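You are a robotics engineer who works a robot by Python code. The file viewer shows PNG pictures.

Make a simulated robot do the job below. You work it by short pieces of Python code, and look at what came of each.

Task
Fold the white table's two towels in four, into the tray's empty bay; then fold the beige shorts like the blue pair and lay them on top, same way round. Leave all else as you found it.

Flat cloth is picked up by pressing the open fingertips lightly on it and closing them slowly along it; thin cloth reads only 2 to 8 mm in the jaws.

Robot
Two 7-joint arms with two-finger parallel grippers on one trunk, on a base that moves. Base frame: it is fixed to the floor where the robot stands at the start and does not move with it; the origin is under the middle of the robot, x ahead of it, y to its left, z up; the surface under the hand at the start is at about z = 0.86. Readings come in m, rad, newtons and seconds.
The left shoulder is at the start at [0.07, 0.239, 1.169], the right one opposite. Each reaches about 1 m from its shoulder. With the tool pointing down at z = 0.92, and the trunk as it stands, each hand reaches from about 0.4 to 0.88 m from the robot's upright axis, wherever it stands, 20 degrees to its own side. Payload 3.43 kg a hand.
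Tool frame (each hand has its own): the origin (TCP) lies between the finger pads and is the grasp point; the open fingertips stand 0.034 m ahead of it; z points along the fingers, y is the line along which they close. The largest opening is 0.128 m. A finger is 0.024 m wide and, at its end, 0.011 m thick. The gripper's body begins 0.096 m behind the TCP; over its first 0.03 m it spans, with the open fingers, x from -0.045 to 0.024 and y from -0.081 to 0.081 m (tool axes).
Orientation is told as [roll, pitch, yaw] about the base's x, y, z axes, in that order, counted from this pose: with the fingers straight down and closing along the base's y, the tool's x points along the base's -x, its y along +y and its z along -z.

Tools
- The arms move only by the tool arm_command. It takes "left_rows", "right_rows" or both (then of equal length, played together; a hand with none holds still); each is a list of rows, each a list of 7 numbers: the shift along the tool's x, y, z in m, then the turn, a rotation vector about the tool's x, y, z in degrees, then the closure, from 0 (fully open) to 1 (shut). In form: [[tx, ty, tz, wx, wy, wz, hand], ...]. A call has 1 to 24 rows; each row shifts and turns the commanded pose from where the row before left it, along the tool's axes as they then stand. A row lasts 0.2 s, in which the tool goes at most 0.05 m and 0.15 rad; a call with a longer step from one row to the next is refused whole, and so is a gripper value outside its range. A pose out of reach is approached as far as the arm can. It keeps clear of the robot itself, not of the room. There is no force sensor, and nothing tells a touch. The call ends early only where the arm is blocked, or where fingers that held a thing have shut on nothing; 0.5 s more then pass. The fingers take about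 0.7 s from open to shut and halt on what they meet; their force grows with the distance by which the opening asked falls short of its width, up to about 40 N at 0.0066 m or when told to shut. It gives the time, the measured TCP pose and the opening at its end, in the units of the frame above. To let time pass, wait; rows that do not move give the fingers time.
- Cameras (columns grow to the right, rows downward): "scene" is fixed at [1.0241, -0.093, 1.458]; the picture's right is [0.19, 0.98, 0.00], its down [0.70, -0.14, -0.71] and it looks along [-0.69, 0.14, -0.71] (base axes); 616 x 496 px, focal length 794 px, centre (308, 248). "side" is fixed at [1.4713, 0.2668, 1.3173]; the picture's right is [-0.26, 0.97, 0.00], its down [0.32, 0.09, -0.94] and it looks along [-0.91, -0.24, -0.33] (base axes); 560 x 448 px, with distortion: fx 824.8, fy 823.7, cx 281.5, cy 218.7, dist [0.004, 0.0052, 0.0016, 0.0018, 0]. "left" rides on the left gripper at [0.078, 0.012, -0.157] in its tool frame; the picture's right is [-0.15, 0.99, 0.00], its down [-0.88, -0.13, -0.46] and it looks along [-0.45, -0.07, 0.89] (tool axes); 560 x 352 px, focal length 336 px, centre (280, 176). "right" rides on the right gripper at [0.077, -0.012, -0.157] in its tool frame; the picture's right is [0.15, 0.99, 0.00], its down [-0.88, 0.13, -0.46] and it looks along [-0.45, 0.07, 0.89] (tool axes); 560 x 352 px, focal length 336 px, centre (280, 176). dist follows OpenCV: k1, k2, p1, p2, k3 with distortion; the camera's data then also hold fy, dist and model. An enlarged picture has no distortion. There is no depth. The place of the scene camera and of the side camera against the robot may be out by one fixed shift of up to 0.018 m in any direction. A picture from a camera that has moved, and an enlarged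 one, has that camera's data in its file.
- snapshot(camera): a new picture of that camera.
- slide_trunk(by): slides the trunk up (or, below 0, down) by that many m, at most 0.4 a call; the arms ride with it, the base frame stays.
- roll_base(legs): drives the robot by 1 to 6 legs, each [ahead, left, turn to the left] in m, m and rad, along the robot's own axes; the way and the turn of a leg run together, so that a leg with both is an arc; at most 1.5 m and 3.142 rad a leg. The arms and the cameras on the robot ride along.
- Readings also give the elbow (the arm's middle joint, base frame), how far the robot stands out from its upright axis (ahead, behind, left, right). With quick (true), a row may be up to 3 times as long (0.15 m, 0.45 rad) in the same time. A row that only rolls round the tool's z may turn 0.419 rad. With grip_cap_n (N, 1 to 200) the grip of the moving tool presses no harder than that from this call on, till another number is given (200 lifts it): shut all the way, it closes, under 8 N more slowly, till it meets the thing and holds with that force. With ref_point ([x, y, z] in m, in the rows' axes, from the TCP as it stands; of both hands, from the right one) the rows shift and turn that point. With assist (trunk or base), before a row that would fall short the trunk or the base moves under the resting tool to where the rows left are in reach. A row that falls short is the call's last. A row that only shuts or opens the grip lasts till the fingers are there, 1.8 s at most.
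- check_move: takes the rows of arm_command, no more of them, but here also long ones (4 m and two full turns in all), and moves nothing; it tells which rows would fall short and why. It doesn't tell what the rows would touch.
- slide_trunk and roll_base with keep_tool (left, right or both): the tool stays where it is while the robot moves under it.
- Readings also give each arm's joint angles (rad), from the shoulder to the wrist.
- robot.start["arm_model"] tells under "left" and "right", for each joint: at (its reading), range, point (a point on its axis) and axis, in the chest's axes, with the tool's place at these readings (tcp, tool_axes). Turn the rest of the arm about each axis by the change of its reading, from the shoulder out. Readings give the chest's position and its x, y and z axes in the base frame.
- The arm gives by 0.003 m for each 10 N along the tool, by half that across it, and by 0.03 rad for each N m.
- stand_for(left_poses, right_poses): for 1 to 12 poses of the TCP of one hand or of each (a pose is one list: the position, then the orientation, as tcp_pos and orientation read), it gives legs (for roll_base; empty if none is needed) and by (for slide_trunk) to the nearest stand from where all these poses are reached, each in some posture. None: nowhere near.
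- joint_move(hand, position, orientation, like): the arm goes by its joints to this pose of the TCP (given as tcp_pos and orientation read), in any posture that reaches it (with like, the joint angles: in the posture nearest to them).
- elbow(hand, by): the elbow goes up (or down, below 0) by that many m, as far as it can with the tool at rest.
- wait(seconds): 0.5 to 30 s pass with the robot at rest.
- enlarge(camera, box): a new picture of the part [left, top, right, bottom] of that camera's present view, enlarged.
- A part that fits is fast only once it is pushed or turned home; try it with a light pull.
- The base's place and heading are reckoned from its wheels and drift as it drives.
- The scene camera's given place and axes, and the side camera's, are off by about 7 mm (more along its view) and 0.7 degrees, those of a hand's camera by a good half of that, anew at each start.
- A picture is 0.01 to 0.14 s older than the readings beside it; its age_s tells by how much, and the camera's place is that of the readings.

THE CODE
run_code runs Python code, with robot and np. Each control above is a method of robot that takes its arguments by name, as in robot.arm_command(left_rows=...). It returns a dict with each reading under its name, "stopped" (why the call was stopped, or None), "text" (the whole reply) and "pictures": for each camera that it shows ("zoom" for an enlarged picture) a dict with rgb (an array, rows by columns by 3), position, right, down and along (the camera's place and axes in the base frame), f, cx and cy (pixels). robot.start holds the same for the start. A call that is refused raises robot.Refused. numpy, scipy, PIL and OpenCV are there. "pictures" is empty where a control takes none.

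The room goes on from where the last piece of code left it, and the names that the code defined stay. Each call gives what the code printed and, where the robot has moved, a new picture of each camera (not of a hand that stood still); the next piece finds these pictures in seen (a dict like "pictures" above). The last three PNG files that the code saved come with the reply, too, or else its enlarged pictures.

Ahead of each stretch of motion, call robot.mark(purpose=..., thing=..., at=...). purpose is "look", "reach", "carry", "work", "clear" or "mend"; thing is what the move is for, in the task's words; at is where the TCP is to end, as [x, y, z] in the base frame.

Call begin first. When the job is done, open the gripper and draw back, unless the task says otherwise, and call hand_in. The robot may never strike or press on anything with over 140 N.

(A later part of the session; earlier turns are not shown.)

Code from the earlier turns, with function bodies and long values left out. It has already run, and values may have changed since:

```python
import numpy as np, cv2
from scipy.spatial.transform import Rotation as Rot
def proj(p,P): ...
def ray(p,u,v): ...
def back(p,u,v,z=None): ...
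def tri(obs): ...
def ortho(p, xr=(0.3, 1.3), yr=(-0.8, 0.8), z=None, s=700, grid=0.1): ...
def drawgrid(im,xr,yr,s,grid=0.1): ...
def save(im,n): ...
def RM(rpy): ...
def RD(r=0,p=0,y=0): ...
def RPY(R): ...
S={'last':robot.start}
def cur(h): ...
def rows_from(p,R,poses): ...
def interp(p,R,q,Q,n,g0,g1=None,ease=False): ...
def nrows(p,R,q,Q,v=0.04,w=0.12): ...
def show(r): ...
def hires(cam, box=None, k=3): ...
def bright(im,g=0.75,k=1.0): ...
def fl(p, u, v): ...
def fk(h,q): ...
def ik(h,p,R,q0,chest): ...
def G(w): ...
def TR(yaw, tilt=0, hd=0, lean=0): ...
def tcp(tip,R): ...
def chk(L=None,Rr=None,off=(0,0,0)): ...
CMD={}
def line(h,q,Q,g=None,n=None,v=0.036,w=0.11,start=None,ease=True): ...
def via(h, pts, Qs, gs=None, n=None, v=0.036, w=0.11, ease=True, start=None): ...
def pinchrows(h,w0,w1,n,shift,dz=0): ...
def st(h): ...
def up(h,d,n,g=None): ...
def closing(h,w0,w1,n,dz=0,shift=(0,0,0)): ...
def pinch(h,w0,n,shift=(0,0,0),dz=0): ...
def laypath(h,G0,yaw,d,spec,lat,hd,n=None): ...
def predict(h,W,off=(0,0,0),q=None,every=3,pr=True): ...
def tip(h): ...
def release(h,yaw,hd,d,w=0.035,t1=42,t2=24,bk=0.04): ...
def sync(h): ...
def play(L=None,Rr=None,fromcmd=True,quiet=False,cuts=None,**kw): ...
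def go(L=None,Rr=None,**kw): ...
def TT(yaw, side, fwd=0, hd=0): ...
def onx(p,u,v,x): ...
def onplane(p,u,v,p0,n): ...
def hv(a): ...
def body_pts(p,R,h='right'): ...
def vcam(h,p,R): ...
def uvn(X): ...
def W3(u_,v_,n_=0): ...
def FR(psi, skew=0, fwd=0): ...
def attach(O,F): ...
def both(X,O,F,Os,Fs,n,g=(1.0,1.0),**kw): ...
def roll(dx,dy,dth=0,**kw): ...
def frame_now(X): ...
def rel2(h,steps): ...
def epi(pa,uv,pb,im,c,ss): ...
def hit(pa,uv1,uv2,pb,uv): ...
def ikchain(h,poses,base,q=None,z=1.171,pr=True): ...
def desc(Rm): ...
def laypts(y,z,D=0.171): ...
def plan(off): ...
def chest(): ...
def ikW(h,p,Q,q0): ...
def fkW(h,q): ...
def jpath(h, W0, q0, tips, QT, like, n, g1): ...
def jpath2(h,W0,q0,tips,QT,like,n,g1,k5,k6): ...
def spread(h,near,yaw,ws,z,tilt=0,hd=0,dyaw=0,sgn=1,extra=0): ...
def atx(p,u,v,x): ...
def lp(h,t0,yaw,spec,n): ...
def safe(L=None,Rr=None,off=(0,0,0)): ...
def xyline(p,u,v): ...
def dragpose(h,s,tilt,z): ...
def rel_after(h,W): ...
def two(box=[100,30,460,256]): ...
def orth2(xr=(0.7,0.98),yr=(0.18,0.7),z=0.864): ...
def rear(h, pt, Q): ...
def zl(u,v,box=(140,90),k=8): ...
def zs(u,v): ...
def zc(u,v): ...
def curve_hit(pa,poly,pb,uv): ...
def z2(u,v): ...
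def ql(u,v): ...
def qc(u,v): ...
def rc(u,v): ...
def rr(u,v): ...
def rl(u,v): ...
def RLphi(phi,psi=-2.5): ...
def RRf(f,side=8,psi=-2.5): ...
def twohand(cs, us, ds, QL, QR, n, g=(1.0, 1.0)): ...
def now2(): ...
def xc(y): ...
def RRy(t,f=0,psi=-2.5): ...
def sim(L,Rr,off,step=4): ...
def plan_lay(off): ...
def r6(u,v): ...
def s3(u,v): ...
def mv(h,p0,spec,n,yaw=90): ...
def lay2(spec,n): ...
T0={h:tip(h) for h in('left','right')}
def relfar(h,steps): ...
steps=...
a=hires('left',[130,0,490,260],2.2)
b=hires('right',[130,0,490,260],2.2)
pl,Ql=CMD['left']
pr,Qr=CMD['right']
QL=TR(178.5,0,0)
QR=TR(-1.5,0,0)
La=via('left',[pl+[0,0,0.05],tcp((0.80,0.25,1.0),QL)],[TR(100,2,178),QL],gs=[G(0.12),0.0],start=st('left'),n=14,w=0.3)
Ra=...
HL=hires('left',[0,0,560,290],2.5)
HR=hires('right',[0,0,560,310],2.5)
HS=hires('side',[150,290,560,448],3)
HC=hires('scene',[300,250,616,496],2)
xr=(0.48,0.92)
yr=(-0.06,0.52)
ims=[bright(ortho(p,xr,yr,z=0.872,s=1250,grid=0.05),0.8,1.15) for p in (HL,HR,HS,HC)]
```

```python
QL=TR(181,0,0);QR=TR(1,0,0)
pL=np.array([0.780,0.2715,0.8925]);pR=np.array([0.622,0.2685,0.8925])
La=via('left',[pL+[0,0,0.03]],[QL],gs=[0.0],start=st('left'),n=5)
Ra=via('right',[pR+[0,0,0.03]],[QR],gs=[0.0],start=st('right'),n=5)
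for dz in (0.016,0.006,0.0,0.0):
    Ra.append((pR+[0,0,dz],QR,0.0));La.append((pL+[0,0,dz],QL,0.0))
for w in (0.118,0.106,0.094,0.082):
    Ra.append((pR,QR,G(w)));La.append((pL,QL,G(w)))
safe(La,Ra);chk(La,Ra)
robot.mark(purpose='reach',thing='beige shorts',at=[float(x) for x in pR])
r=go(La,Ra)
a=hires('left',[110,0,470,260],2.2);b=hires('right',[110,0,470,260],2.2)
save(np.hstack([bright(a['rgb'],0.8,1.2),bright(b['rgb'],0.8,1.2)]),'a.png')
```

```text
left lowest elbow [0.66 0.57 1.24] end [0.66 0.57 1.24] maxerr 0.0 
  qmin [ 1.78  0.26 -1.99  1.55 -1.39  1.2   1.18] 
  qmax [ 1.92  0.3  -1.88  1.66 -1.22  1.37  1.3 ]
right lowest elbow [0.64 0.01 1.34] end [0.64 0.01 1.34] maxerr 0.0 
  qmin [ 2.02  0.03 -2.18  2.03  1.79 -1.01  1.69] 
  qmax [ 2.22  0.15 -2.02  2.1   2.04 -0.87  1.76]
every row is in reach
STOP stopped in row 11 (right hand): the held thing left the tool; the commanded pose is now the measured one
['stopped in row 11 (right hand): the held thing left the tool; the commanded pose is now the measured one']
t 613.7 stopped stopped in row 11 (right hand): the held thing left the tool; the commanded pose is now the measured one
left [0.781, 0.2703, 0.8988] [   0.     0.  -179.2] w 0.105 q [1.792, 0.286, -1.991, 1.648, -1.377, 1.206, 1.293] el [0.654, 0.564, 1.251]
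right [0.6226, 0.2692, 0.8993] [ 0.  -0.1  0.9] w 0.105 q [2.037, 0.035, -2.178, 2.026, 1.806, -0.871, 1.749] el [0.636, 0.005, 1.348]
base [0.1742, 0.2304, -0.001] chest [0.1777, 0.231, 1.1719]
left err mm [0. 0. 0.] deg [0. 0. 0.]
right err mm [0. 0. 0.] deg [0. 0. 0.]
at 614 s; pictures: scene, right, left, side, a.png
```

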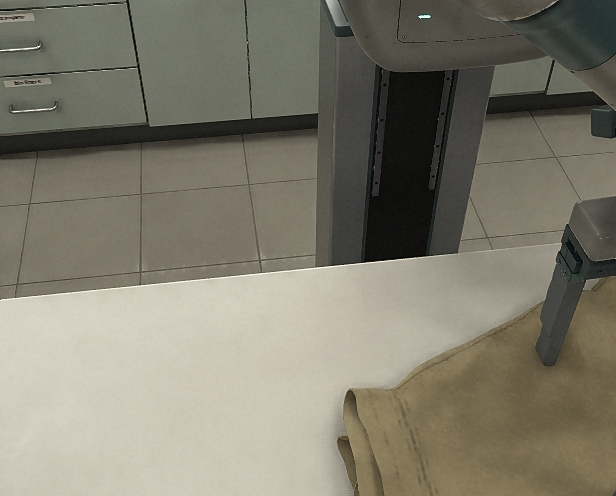

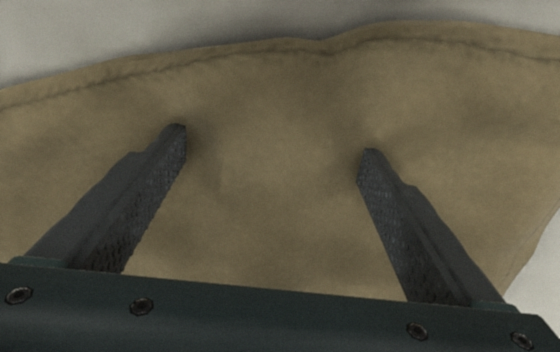

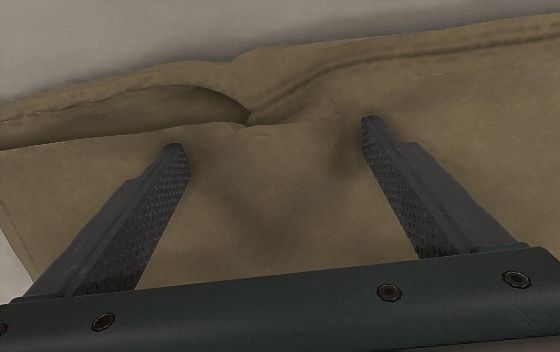

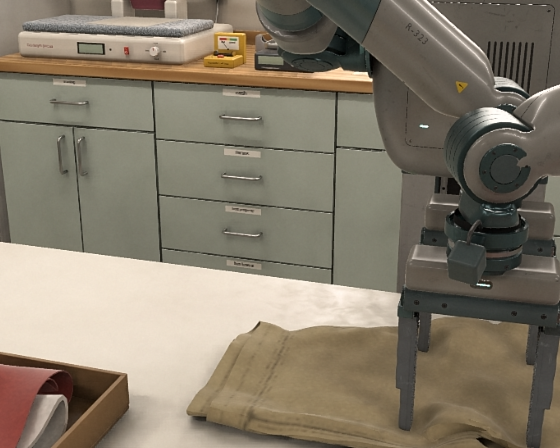

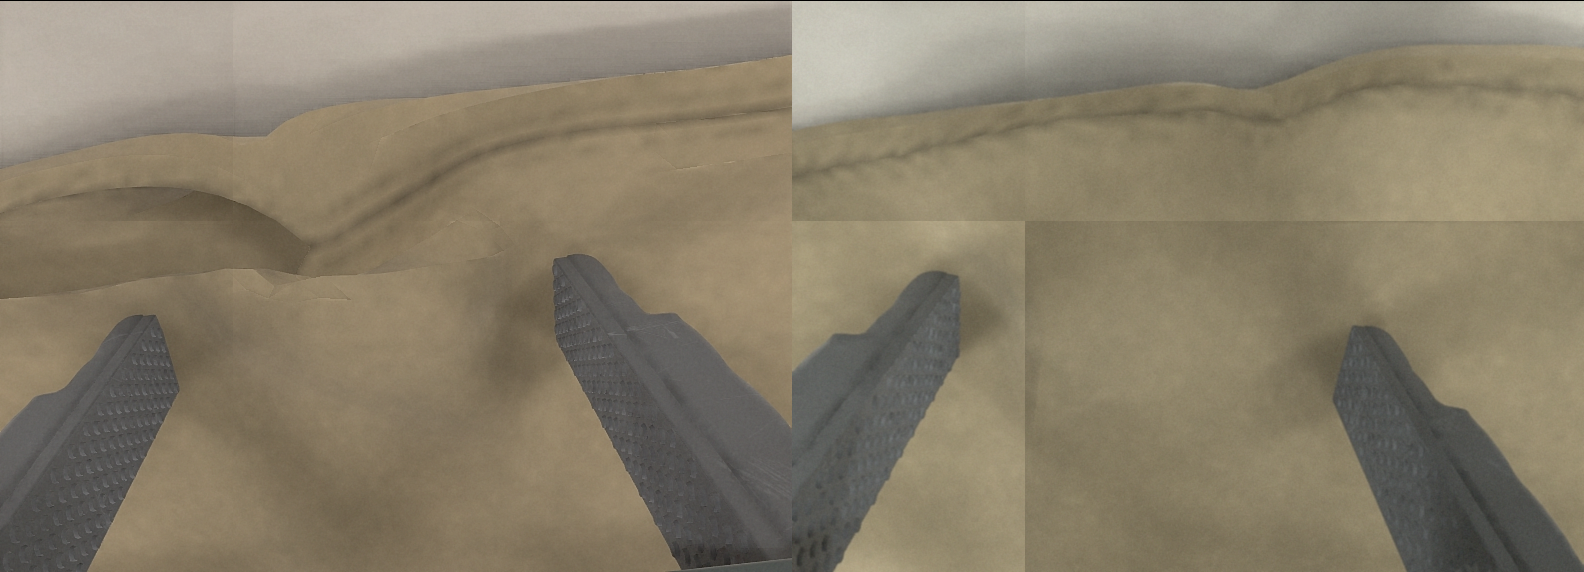

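```python
La=[(pL+[0,0,0.002],QL,G(0.105)),(pL,QL,G(0.105))];Ra=[(pR+[0,0,0.002],QR,G(0.105)),(pR,QR,G(0.105))]
for w in (0.093,0.081,0.069,0.057):
    Ra.append((pR,QR,G(w)));La.append((pL,QL,G(w)))
r=go(La,Ra)
a=hires('left',[110,0,470,260],2.2);b=hires('right',[110,0,470,260],2.2)
save(np.hstack([bright(a['rgb'],0.8,1.2),bright(b['rgb'],0.8,1.2)]),'a.png')
```

```text
t 616.2 stopped None
left [0.78, 0.2707, 0.8981] [ 1.00e-01  7.00e-01 -1.79e+02] w 0.057 q [1.791, 0.288, -1.993, 1.655, -1.391, 1.197, 1.306] el [0.654, 0.565, 1.251]
right [0.6221, 0.2688, 0.8985] [ 0.2 -0.2  0.9] w 0.0561 q [2.032, 0.037, -2.18, 2.026, 1.798, -0.867, 1.751] el [0.637, 0.004, 1.347]
base [0.1742, 0.2305, -0.001] chest [0.176, 0.231, 1.1724]
left err mm [ 0.  -0.8  5.6] deg [-0.1 -0.7  0. ]
right err mm [0.1 0.3 6. ] deg [ 0.2 -0.2 -0.1]
at 616 s; pictures: scene, right, left, side, a.png
```

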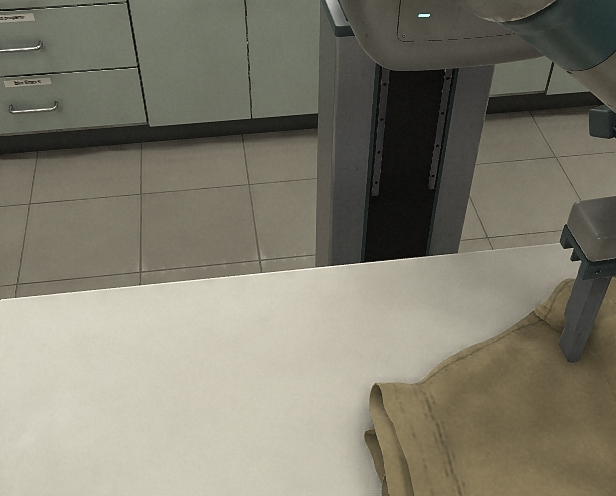

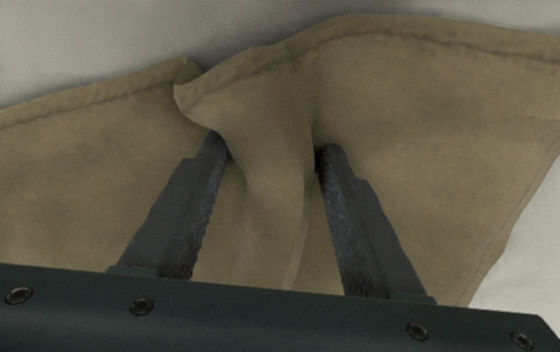

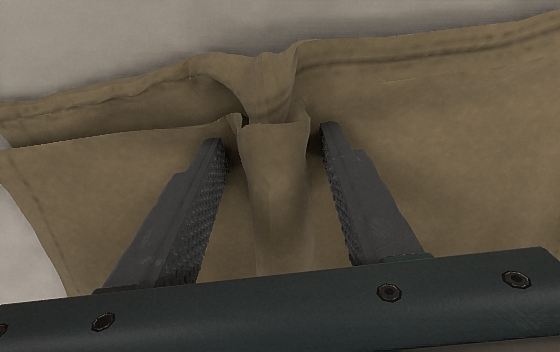

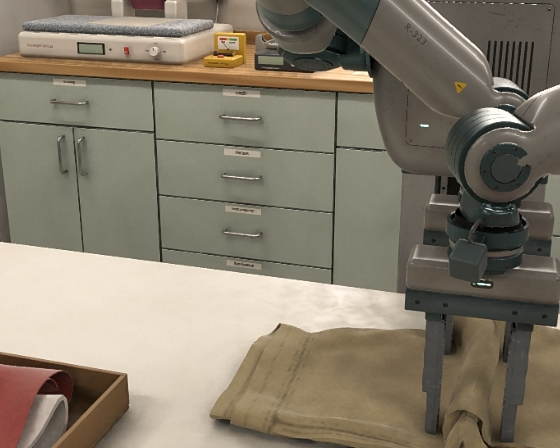

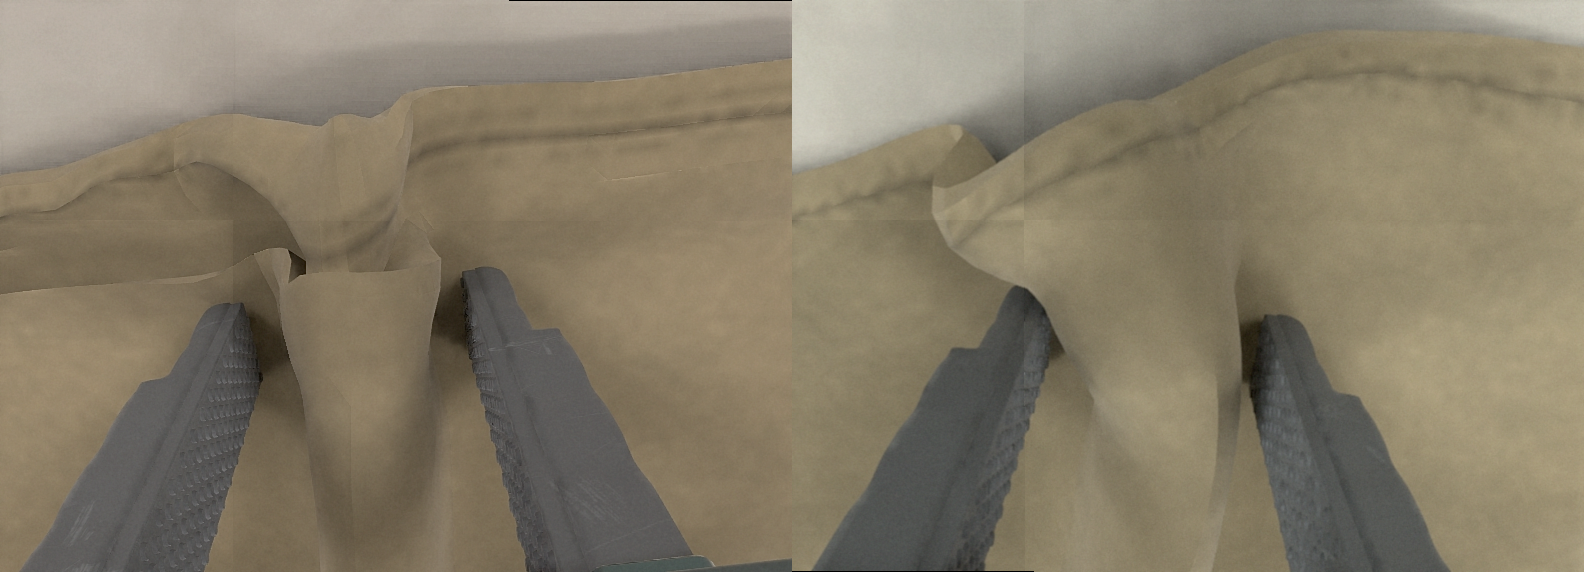

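```python
La=[];Ra=[]
for w in (0.045,0.033,0.022):
    Ra.append((pR,QR,G(w)));La.append((pL,QL,G(w)))
La.append((pL+[0,0,0.003],QL,1.0));Ra.append((pR+[0,0,0.003],QR,1.0))
r=go(La,Ra,grip_cap_n=40)
a=hires('left',[110,0,470,260],2.2);b=hires('right',[110,0,470,260],2.2)
save(np.hstack([bright(a['rgb'],0.8,1.2),bright(b['rgb'],0.8,1.2)]),'a.png')
```

```text
t 618.6 stopped None
left [0.7803, 0.2706, 0.8986] [   0.4    0.3 -178.8] w 0.0087 q [1.791, 0.291, -1.99, 1.656, -1.386, 1.197, 1.304] el [0.654, 0.566, 1.251]
right [0.6228, 0.269, 0.8991] [ 0.2 -0.3  1.2] w 0.0087 q [2.032, 0.037, -2.176, 2.028, 1.796, -0.873, 1.751] el [0.637, 0.004, 1.347]
base [0.1743, 0.2305, -0.001] chest [0.1772, 0.2309, 1.1722]
left err mm [ 0.3 -0.9  3.1] deg [-0.4 -0.3  0.2]
right err mm [0.8 0.5 3.6] deg [ 0.2 -0.3  0.2]
at 619 s; pictures: scene, right, left, side, a.png
```

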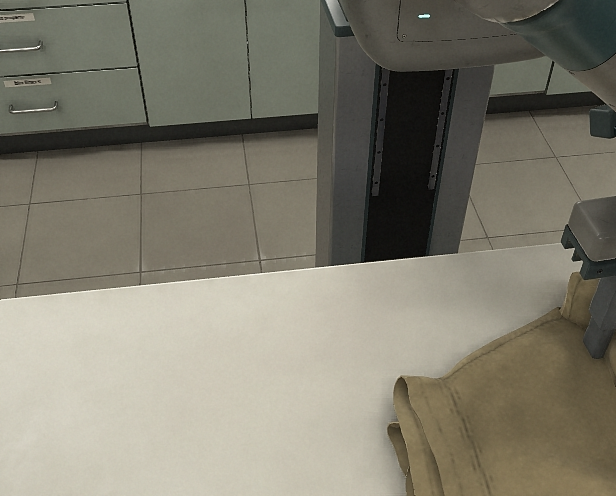

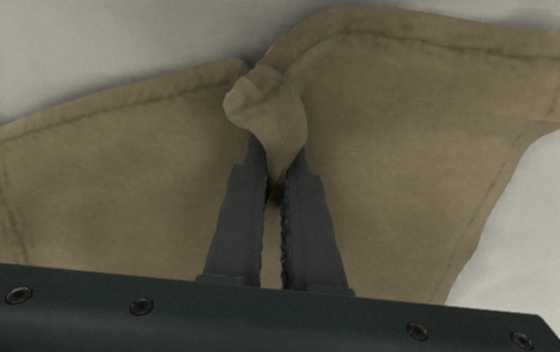

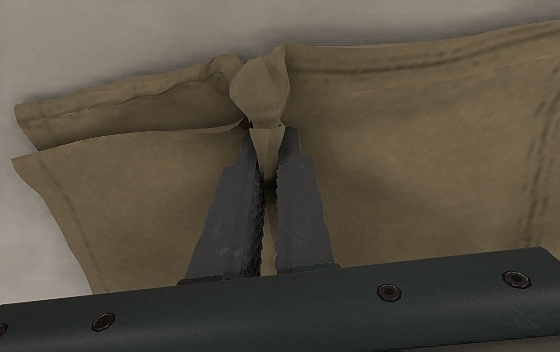

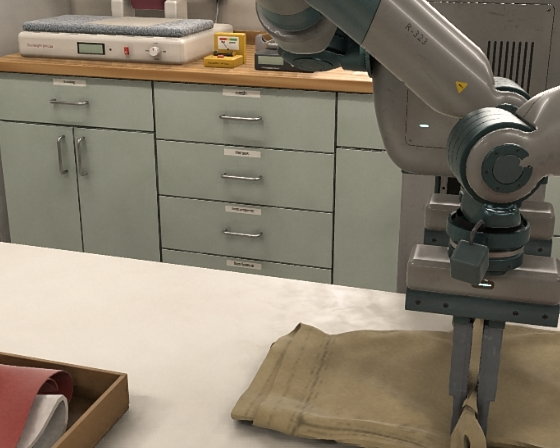

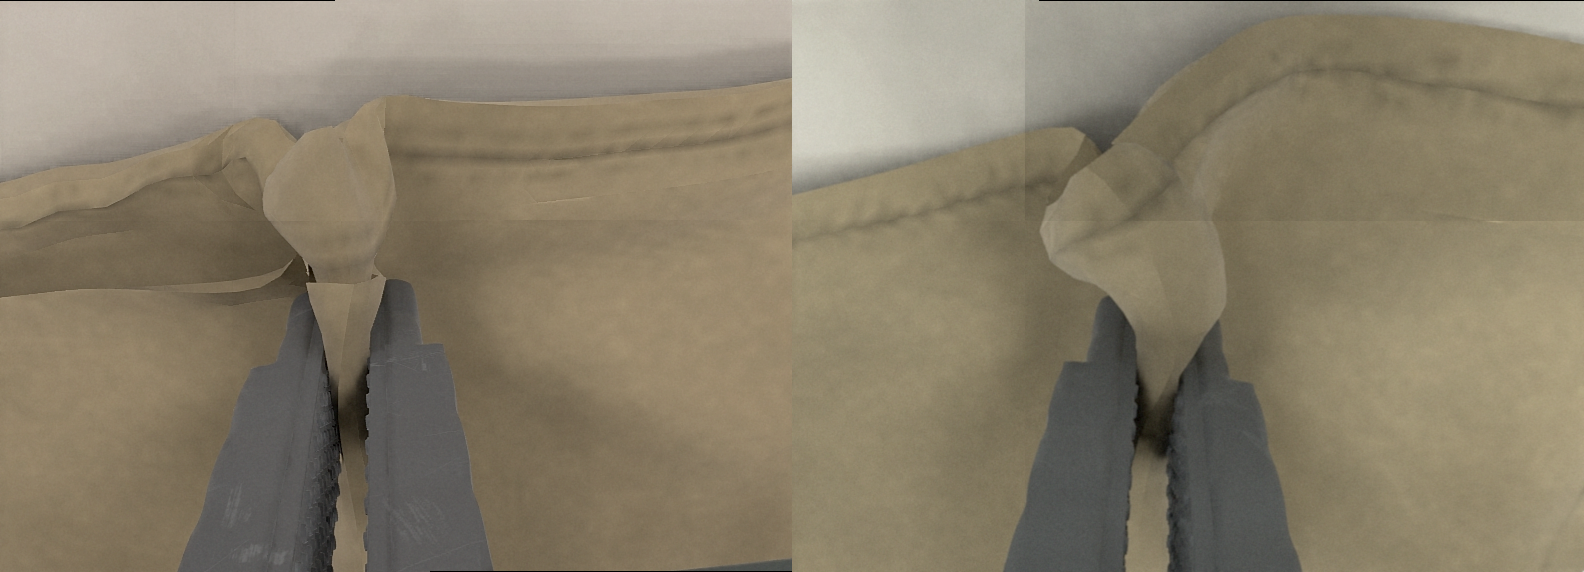

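```python
O=(tip('left')+tip('right'))/2;F=FR(1)
X=attach(O,F)
print(O,{h:X[h][0].round(3) for h in X})
La,Ra=both(X,O,F,[O+[0,0,0.05],O+[0,0,0.15],O+[0.005,0,0.235],(0.72,0.25,1.13),(0.73,0.22,1.135)],[FR(1),FR(1),FR(6),FR(45,0,4),FR(88,0,14)],23,w=0.125)
safe(La,Ra);chk(La,Ra)
for h,W in(('left',La),('right',Ra)): print(max(Rot.from_matrix(a[1].T@b[1]).magnitude() for a,b in zip(W[:-1],W[1:])))
sim(La,Ra,np.zeros(3),6)
print(S['last'].keys())
```

```text
[0.701  0.27   0.8615] {'left': array([ 0.079, -0.   , -0.034]), 'right': array([-0.079,  0.   , -0.034])}
left lowest elbow [0.66 0.57 1.26] end [0.53 0.6  1.47] maxerr 0.0 
  qmin [ 1.81  0.29 -2.05  1.51 -1.35  1.21  1.22] 
  qmax [ 2.42  0.41 -1.83  1.89 -1.01  1.52  2.81]
right lowest elbow [ 0.64 -0.    1.35] end [ 0.58 -0.18  1.38] maxerr 0.0 
  qmin [ 2.05  0.05 -2.15  1.87  1.85 -1.53 -0.13] 
  qmax [ 2.29  0.5  -1.69  2.03  2.23 -0.9   1.72]
every row is in reach
0.11556890972396983
0.11556890972396977
left 5 [ 1.98  0.31 -1.87  1.61 -1.18  1.4   1.22] [0.63 0.57 1.33] [0.78 0.27 1.28] 0.0
left 11 [ 2.15  0.35 -1.86  1.54 -1.03  1.49  1.56] [0.6  0.59 1.39] [0.78 0.31 1.39] 0.0
left 17 [ 2.3   0.41 -1.97  1.73 -1.03  1.32  2.28] [0.56 0.62 1.43] [0.72 0.32 1.4 ] 0.0
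left 22 [ 2.42  0.37 -2.05  1.89 -1.07  1.21  2.81] [0.53 0.6  1.47] [0.67 0.3  1.4 ] 0.0
right 5 [ 2.21  0.15 -1.97  1.99  2.1  -1.11  1.56] [ 0.6  -0.04  1.42] [0.62 0.27 1.28] 0.0
right 11 [ 2.26  0.28 -1.79  1.88  2.19 -1.42  0.99] [ 0.58 -0.1   1.43] [0.64 0.23 1.39] 0.0
right 17 [ 2.2   0.42 -1.72  1.9   2.01 -1.53  0.31] [ 0.58 -0.15  1.4 ] [0.65 0.18 1.4 ] 0.0
right 22 [ 2.16  0.5  -1.69  1.93  1.87 -1.53 -0.13] [ 0.58 -0.18  1.38] [0.66 0.14 1.4 ] 0.0
dict_keys(['stopped', 'text', 't', 'left_tcp_pos', 'left_orientation', 'left_width', 'left_joint angles', 'left_elbow', 'right_tcp_pos', 'right_orientation', 'right_width', 'right_joint angles', 'right_elbow', "left joints allow a turn about the tool's z of", "right joints allow a turn about the tool's z of", 'trunk travel left (down, up)', 'robot x, y, heading', 'stands out', 'chest position', 'chest axes', 'pictures'])
at 619 s; pictures: scene, side
```

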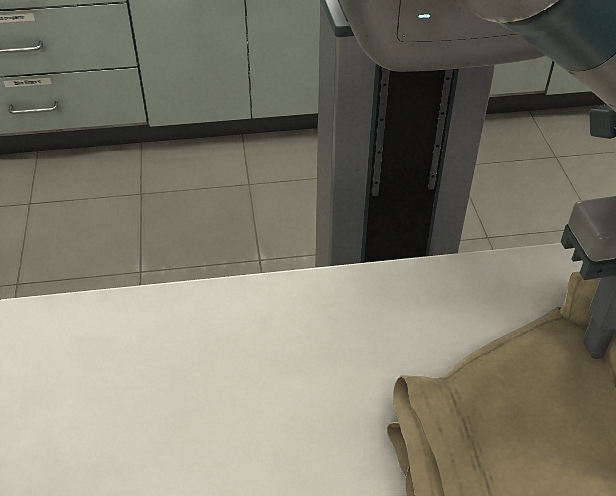

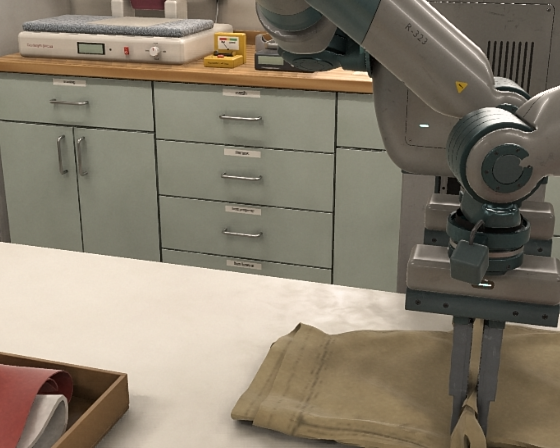

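```python
La,Ra=both(X,O,F,[O+[0,0,0.05],O+[0,0,0.15],O+[0.005,-0.005,0.235],(0.72,0.21,1.13),(0.73,0.11,1.14)],[FR(1),FR(1),FR(6),FR(45,0,4),FR(86,0,12)],24,w=0.125)
safe(La,Ra);chk(La,Ra)
robot.mark(purpose='carry',thing='beige shorts',at=[float(x) for x in Ra[-1][0]])
r=go(La,Ra)
```

```text
left lowest elbow [0.66 0.57 1.26] end [0.55 0.5  1.47] maxerr 0.0 
  qmin [ 1.81  0.13 -2.    1.5  -1.35  1.22  1.23] 
  qmax [ 2.39  0.31 -1.82  1.67 -0.96  1.52  2.8 ]
right lowest elbow [ 0.64 -0.    1.35] end [ 0.53 -0.27  1.36] maxerr 0.0 
  qmin [ 2.05  0.05 -2.15  1.9   1.84 -1.6  -0.28] 
  qmax [ 2.29  0.73 -1.7   2.03  2.22 -0.9   1.72]
every row is in reach
t 624.6 stopped None
left [0.7275, 0.1883, 1.1708] [ 12.2   0.  -94.2] w 0.0078 q [2.382, 0.136, -1.991, 1.691, -0.983, 1.213, 2.817] el [0.547, 0.5, 1.474]
right [0.7163, 0.0293, 1.1717] [-12.4  -0.2  85.9] w 0.0081 q [2.18, 0.742, -1.703, 1.988, 1.88, -1.59, -0.269] el [0.525, -0.273, 1.362]
base [0.1742, 0.2304, -0.001] chest [0.1783, 0.2292, 1.1722]
left err mm [-0.8 -1.  -2.4] deg [-0.  -0.2 -0.2]
right err mm [-1.3 -2.4 -1.6] deg [ 0.1 -0.4 -0.1]
at 625 s; pictures: scene, right, left, side
```

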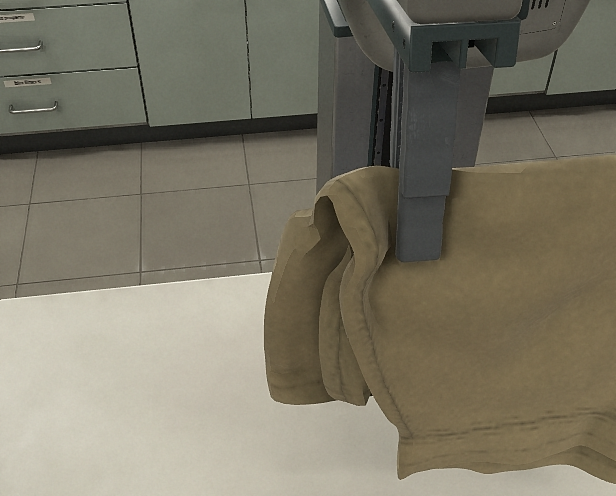

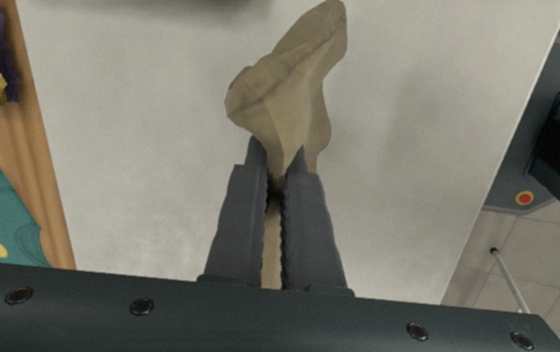

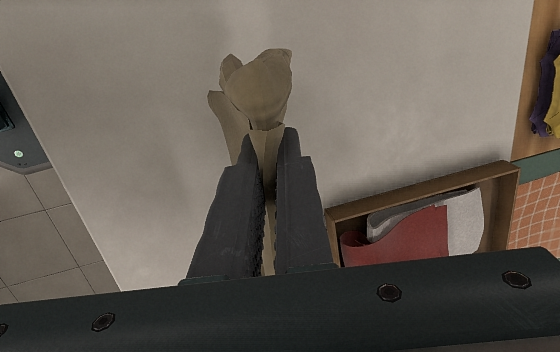

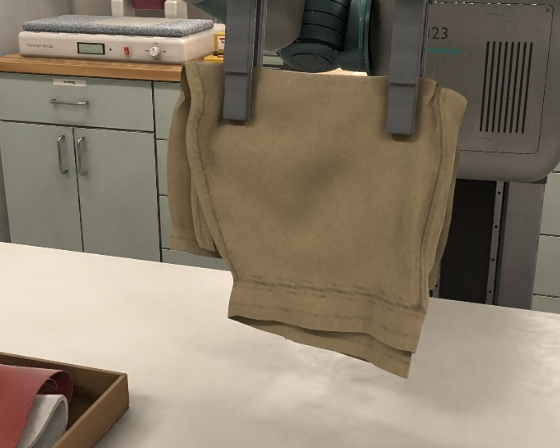

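```python
PS=robot.snapshot(camera='side')['pictures']['side'];PC=robot.snapshot(camera='scene')['pictures']['scene']
c=hires('side',[150,40,490,400],3);save(bright(c['rgb'],0.8,1.15),'a.png')
c=hires('scene',[250,140,616,496],2.8);save(bright(c['rgb'],0.8,1.15),'b.png')
for h in('left','right'):
    p,R=cur(h);t=p+0.034*R[:,2]+np.array([0.012,0,0.002]);print(h,t.round(3),proj(PS,t).round(0),proj(PC,t).round(0))
print('waist R',tri([(PS,229,317),(PC,400,478)]))
print('leg R',tri([(PS,171,248),(PC,273,401)]))
print('leg2 R',tri([(PS,213,252),(PC,364,405)]))
for nm,uv in dict(tipR=(236,122),tipL=(401,136),foldL=(466,100),edgeL=(447,205),waistLf=(417,352),waistLb=(408,378),waistR=(229,317),foldR=(186,64),legL=(431,290)).items():
    print(nm,atx(PS,*uv,0.745).round(3))
```

```text
left [0.747 0.188 1.14 ] [[406. 139.]] [[696. 237.]]
right [0.736 0.029 1.14 ] [[240. 125.]] [[424. 260.]]
waist R (array([0.76342131, 0.02314823, 0.94994007]), [0.0002840435436976436, 0.0002840435436975454])
leg R (array([ 0.71473834, -0.05720749,  0.99735101]), [0.00021276135396889, 0.0002127613539690228])
leg2 R (array([ 7.38045201e-01, -1.82837399e-04,  1.00841881e+00]), [0.001258024852015234, 0.0012580248520152487])
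tipR [0.745 0.028 1.145]
tipL [0.745 0.183 1.141]
foldL [0.745 0.238 1.177]
edgeL [0.745 0.228 1.08 ]
waistLf [0.745 0.209 0.927]
waistLb [0.745 0.202 0.897]
waistR [0.745 0.017 0.94 ]
foldR [ 0.745 -0.02   1.198]
legL [0.745 0.219 0.994]
at 627 s; pictures: a.png, b.png
```

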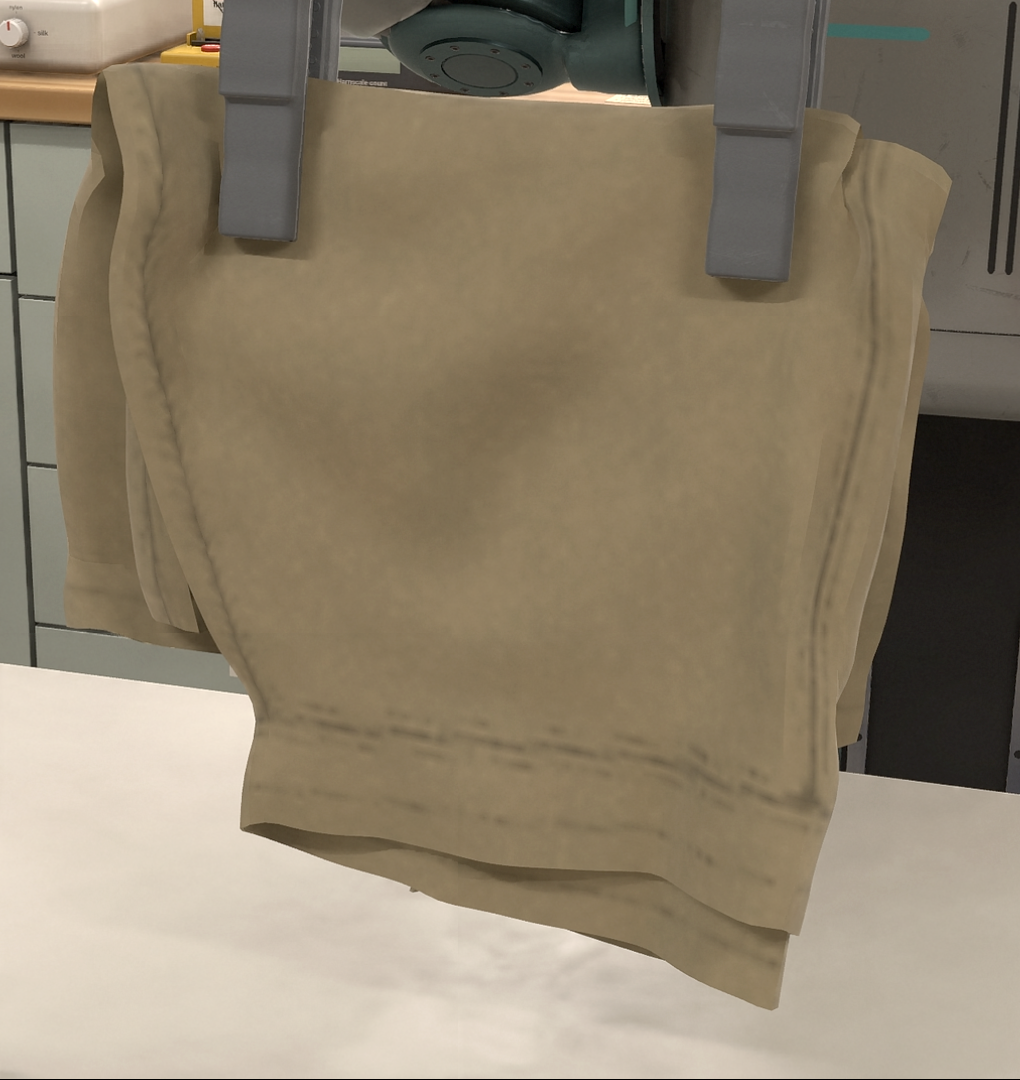

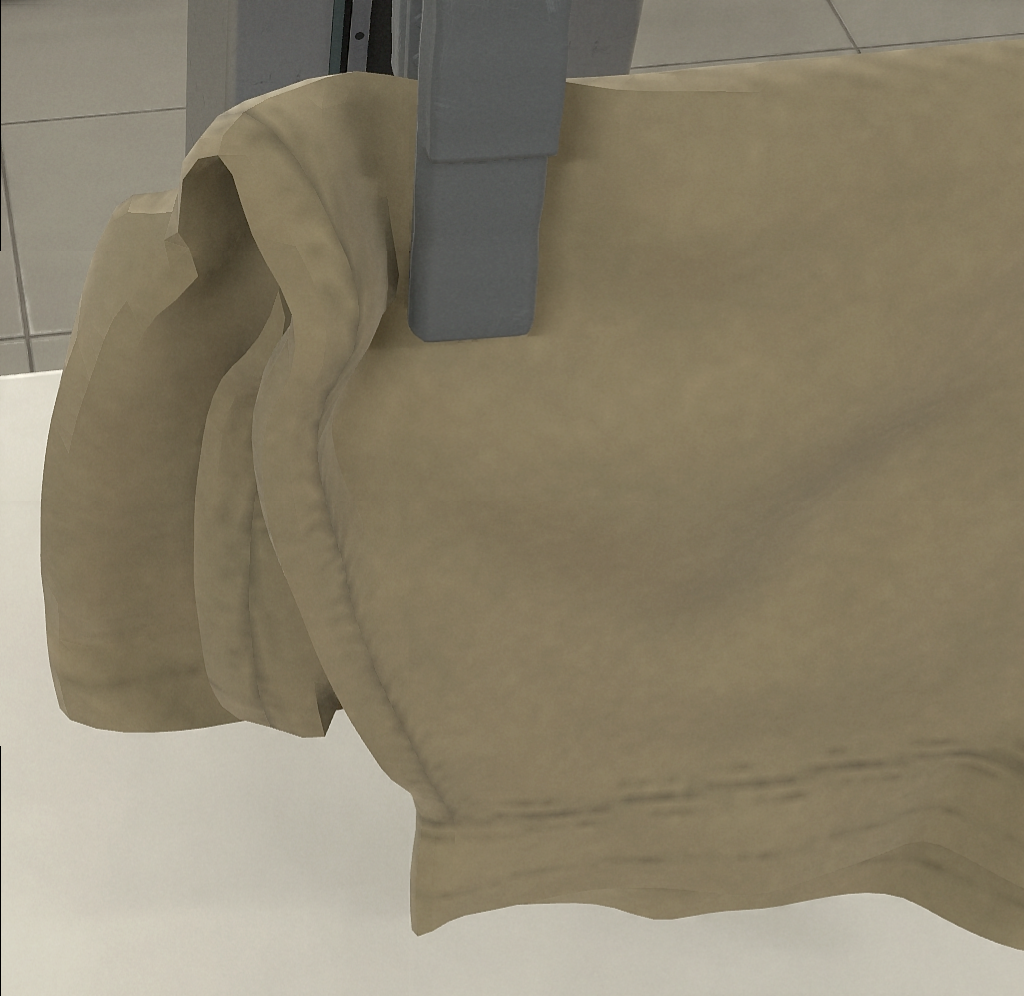

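```python
def tonow(W,b):
    b0=np.array(S['last']['robot x, y, heading']);D=Rot.from_euler('z',b0[2]-b[2]).as_matrix()
    return [(D@(p-np.array([b[0],b[1],0]))+np.array([b0[0],b0[1],0]),D@Q,g) for p,Q,g in W]
def fromnow(p,Q,b):
    b0=np.array(S['last']['robot x, y, heading']);D=Rot.from_euler('z',b[2]-b0[2]).as_matrix()
    return D@(p-np.array([b0[0],b0[1],0]))+np.array([b[0],b[1],0]),D@Q
On,Fn=frame_now(X)
def layplan(O0,F0,yc=-0.437,psi=90,xe=0.90):
    A=both(X,O0,F0,[(0.88,yc+0.0,1.18),(1.085,yc-0.008,1.175)],[FR(psi,0,28),FR(psi,0,46)],14)
    B=both(X,np.array([1.085,yc-0.008,1.175]),FR(psi,0,46),[(1.075,yc-0.007,1.125),(1.03,yc-0.005,1.05),(0.97,yc-0.003,0.98),(xe,yc,0.925)],[FR(psi,0,46)]*2+[FR(psi,0,45),FR(psi,0,45)],12)
    return A,B
for b in [(0.165,-0.29,np.radians(-6)),(0.172,-0.33,0),(0.17,-0.36,np.radians(-4))]:
    O1,F1=fromnow(On,Fn,b)
    A,B=layplan(O1,F1)
    L=tonow(A[0]+B[0][::2]+B[0][-1:],b);Rr=tonow(A[1]+B[1][::2]+B[1][-1:],b)
    print(np.round(b,2));safe(L,Rr);chk(L,Rr)
```

```text
[ 0.16 -0.29 -0.1 ]
left lowest elbow [0.65 0.54 1.06] end [0.65 0.54 1.06] maxerr 0.0 
  qmin [ 1.28 -0.05 -2.31  0.85 -2.62  0.87  2.59] 
  qmax [ 2.39  0.25 -1.34  1.77 -0.99  1.71  2.99]
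right lowest elbow [ 0.61 -0.24  1.2 ] end [ 0.61 -0.24  1.2 ] maxerr 0.0 
  qmin [ 1.67  0.32 -1.86  1.    0.76 -1.59 -0.89] 
  qmax [ 2.17  0.71 -1.7   1.93  1.86 -0.98 -0.11]
every row is in reach
[ 0.17 -0.33  0.  ]
left lowest elbow [0.66 0.53 1.07] end [0.66 0.53 1.07] maxerr 0.0 
  qmin [ 1.32 -0.1  -2.27  0.83 -2.57  0.84  2.52] 
  qmax [ 2.38  0.22 -1.4   1.78 -0.99  1.64  2.99]
right lowest elbow [ 0.6  -0.26  1.2 ] end [ 0.6  -0.26  1.2 ] maxerr 0.0 
  qmin [ 1.69  0.44 -1.89  1.18  0.73 -1.59 -0.73] 
  qmax [ 2.17  0.72 -1.7   2.02  1.86 -1.05  0.01]
every row is in reach
[ 0.17 -0.36 -0.07]
left lowest elbow [0.64 0.6  1.06] end [0.64 0.6  1.06] maxerr 0.0 
  qmin [ 1.29  0.07 -2.3   1.01 -2.57  0.83  2.61] 
  qmax [ 2.4   0.37 -1.37  1.88 -1.    1.67  2.99]
right lowest elbow [ 0.63 -0.2   1.21] end [ 0.63 -0.2   1.21] maxerr 0.0 
  qmin [ 1.7   0.28 -1.9   1.06  0.76 -1.58 -0.75] 
  qmax [ 2.17  0.69 -1.7   1.94  1.87 -1.03  0.03]
every row is in reach
at 627 s; pictures: scene, side
```

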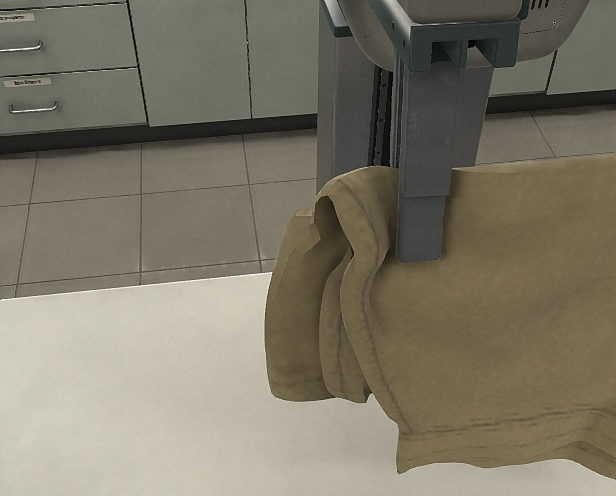

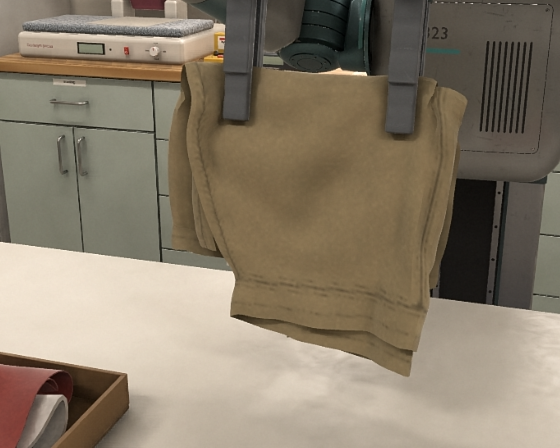

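```python
print(S['last']['stands out'],robot.start['stands out'])
b=(0.162,-0.28,np.radians(-6))
O1,F1=fromnow(On,Fn,b);print(O1)
A,B=layplan(O1,F1)
chk(tonow(A[0]+B[0][::2]+B[0][-1:],b),tonow(A[1]+B[1][::2]+B[1][-1:],b))
robot.mark(purpose='carry',thing='beige shorts',at=[1.06,-0.52,1.2])
r=roll(-0.012+0.027,-0.511,np.radians(-6))
```

```text
[0.6, 0.3, 0.34, 0.58] [0.63, 0.3, 0.55, 0.59]
[ 0.70234761 -0.4572971   1.14      ]
every row is in reach
t 630.7 stopped None
left [0.71, -0.3692, 1.1709] [ 12.1   0.2 -99.9] w 0.0078 q [2.382, 0.131, -1.993, 1.686, -0.981, 1.218, 2.82] el [0.563, -0.041, 1.474]
right [0.6824, -0.5257, 1.1712] [-12.3  -0.3  79.9] w 0.0081 q [2.178, 0.744, -1.705, 1.988, 1.88, -1.59, -0.271] el [0.46, -0.806, 1.362]
base [0.1633, -0.2647, -0.102] chest [0.1682, -0.2704, 1.1722]
at 631 s; pictures: scene, right, left, side
```

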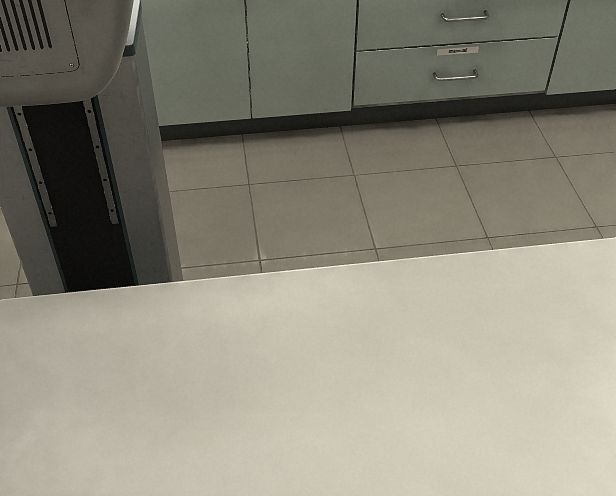

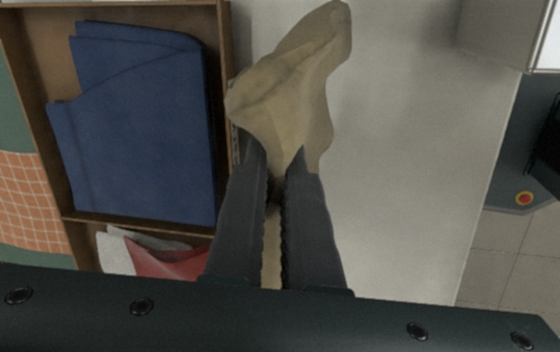

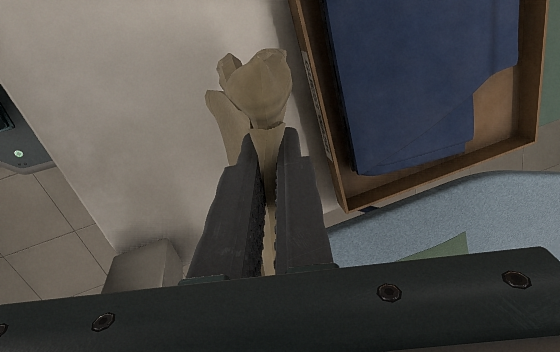

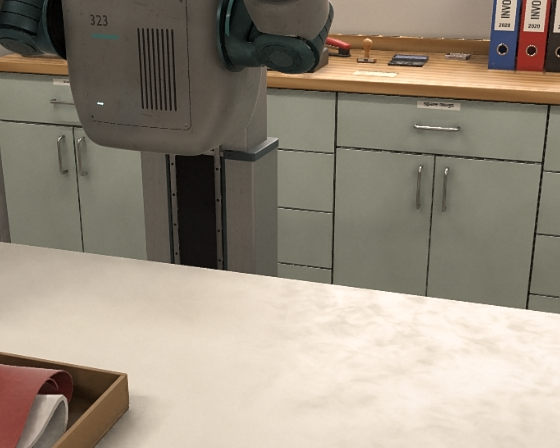

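```python
HR=hires('right',[0,0,280,290],3);HL=hires('left',[280,0,560,230],3)
xr=(0.78,1.2);yr=(-0.68,-0.2)
ims=[bright(ortho(p,xr,yr,z=0.89,s=1600,grid=0.05),0.6,1.2) for p in (HL,HR)]
save(np.hstack(ims),'a.png');save(bright(HR['rgb'],0.6,1.25),'b.png')
PR=seen['right'];PL=seen['left']
print('near right rim corner',tri([(PR,225,2),(PL,345,211)]))
print('blue waist R',tri([(PR,78,97),(PL,485,80)]))
print('blue leg far',tri([(PR,77,22),(PL,464,152)]))
```

```text
near right rim corner (array([ 0.80456126, -0.61500252,  0.89796789]), [0.003068449124733599, 0.0030684491247335638])
blue waist R (array([ 1.06066461, -0.49504754,  0.88855341]), [0.0003336120208957301, 0.0003336120208960279])
blue leg far (array([ 1.0176638 , -0.59792634,  0.89622525]), [0.003466170280620754, 0.003466170280620985])
at 632 s; pictures: a.png, b.png
```

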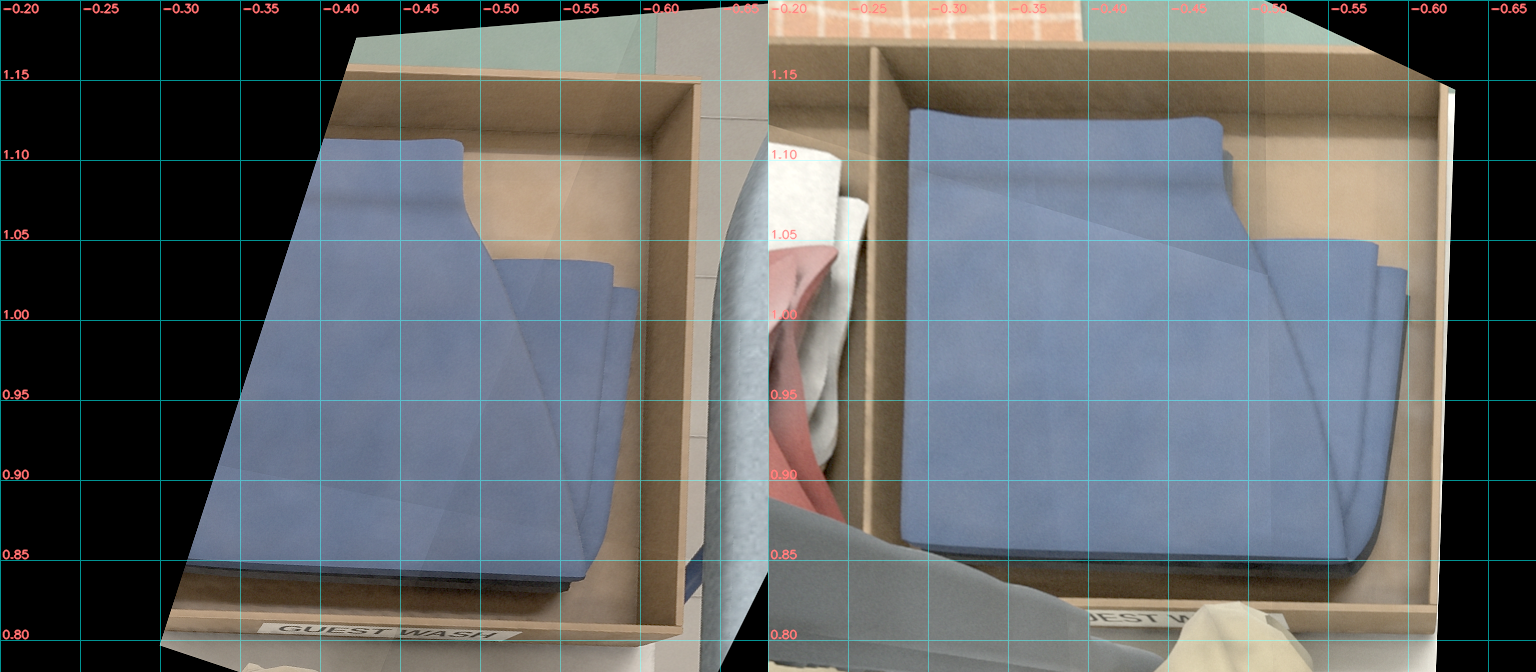

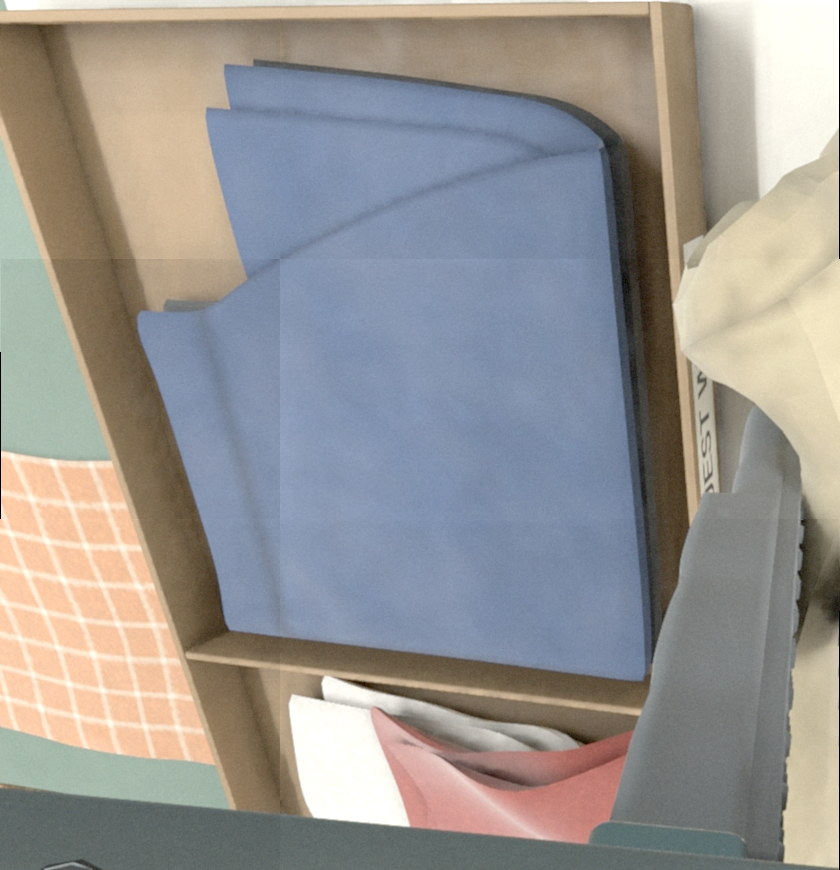

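```python
for h in('left','right'): CMD[h]=cur(h)
On,Fn=frame_now(X);print(On,Rot.from_matrix(FR(80,0,12).T@Fn).as_rotvec(degrees=True))
yc=-0.418;psi=90.5
A=both(X,On,Fn,[(0.80,-0.435,1.175),(0.95,yc-0.006,1.185),(1.095,yc-0.006,1.16)],[FR(85,0,22),FR(psi-1,0,36),FR(psi,0,48)],17)
B=both(X,np.array([1.095,yc-0.006,1.16]),FR(psi,0,48),[(1.088,yc-0.006,1.115),(1.035,yc-0.004,1.055),(0.965,yc-0.002,0.985),(0.897,yc,0.922)],[FR(psi,0,48),FR(psi,0,47),FR(psi,0,45),FR(psi,0,42)],14)
safe(A[0]+B[0],A[1]+B[1]);chk(A[0]+B[0][1::2],A[1]+B[1][1::2]);sim(A[0]+B[0],None,np.zeros(3),3)
```

```text
[ 0.70344343 -0.44857892  1.13785804] [-0.20408654  0.24638385  0.08022801]
left lowest elbow [ 0.68 -0.01  1.06] end [ 0.68 -0.01  1.06] maxerr 0.0 
  qmin [ 1.29 -0.06 -2.35  0.86 -2.55  0.83  2.65] 
  qmax [ 2.39  0.24 -1.33  1.74 -0.99  1.72  2.99]
right lowest elbow [ 0.55 -0.78  1.21] end [ 0.55 -0.78  1.21] maxerr 0.0 
  qmin [ 1.7   0.32 -1.88  1.01  0.85 -1.59 -0.88] 
  qmax [ 2.17  0.72 -1.7   1.94  1.86 -0.95 -0.16]
every row is in reach
left 2 [ 2.39  0.13 -2.02  1.6  -1.03  1.23  2.8 ] [ 0.56 -0.04  1.47] [ 0.69 -0.35  1.42] 0.0
left 5 [ 2.38  0.12 -2.08  1.5  -1.13  1.19  2.79] [ 0.57 -0.05  1.47] [ 0.72 -0.35  1.42] 0.0
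left 8 [ 2.33  0.09 -2.15  1.36 -1.24  1.12  2.77] [ 0.58 -0.06  1.45] [ 0.77 -0.34  1.41] 0.0
left 11 [ 2.25  0.03 -2.2   1.18 -1.34  1.05  2.73] [ 0.6  -0.09  1.42] [ 0.82 -0.34  1.39] 0.0
left 14 [ 2.14 -0.02 -2.24  0.99 -1.41  0.97  2.68] [ 0.63 -0.11  1.39] [ 0.87 -0.35  1.36] 0.0
left 17 [ 2.07 -0.05 -2.28  0.9  -1.47  0.9   2.7 ] [ 0.64 -0.12  1.35] [ 0.89 -0.35  1.32] 0.0
left 20 [ 2.08 -0.03 -2.35  1.1  -1.57  0.83  2.92] [ 0.64 -0.11  1.36] [ 0.87 -0.35  1.27] 0.0
left 23 [ 1.74  0.19 -1.71  1.38 -2.19  1.31  2.99] [ 0.69 -0.03  1.24] [ 0.82 -0.34  1.22] 0.0
left 26 [ 1.49  0.23 -1.47  1.58 -2.41  1.55  2.99] [ 0.69 -0.01  1.14] [ 0.77 -0.34  1.17] 0.0
left 29 [ 1.33  0.24 -1.36  1.71 -2.53  1.69  2.99] [ 0.68 -0.01  1.08] [ 0.73 -0.34  1.13] 0.0
left 30 [ 1.29  0.24 -1.33  1.74 -2.55  1.72  2.99] [ 0.68 -0.01  1.06] [ 0.72 -0.34  1.12] 0.0
at 632 s; pictures: scene, side
```

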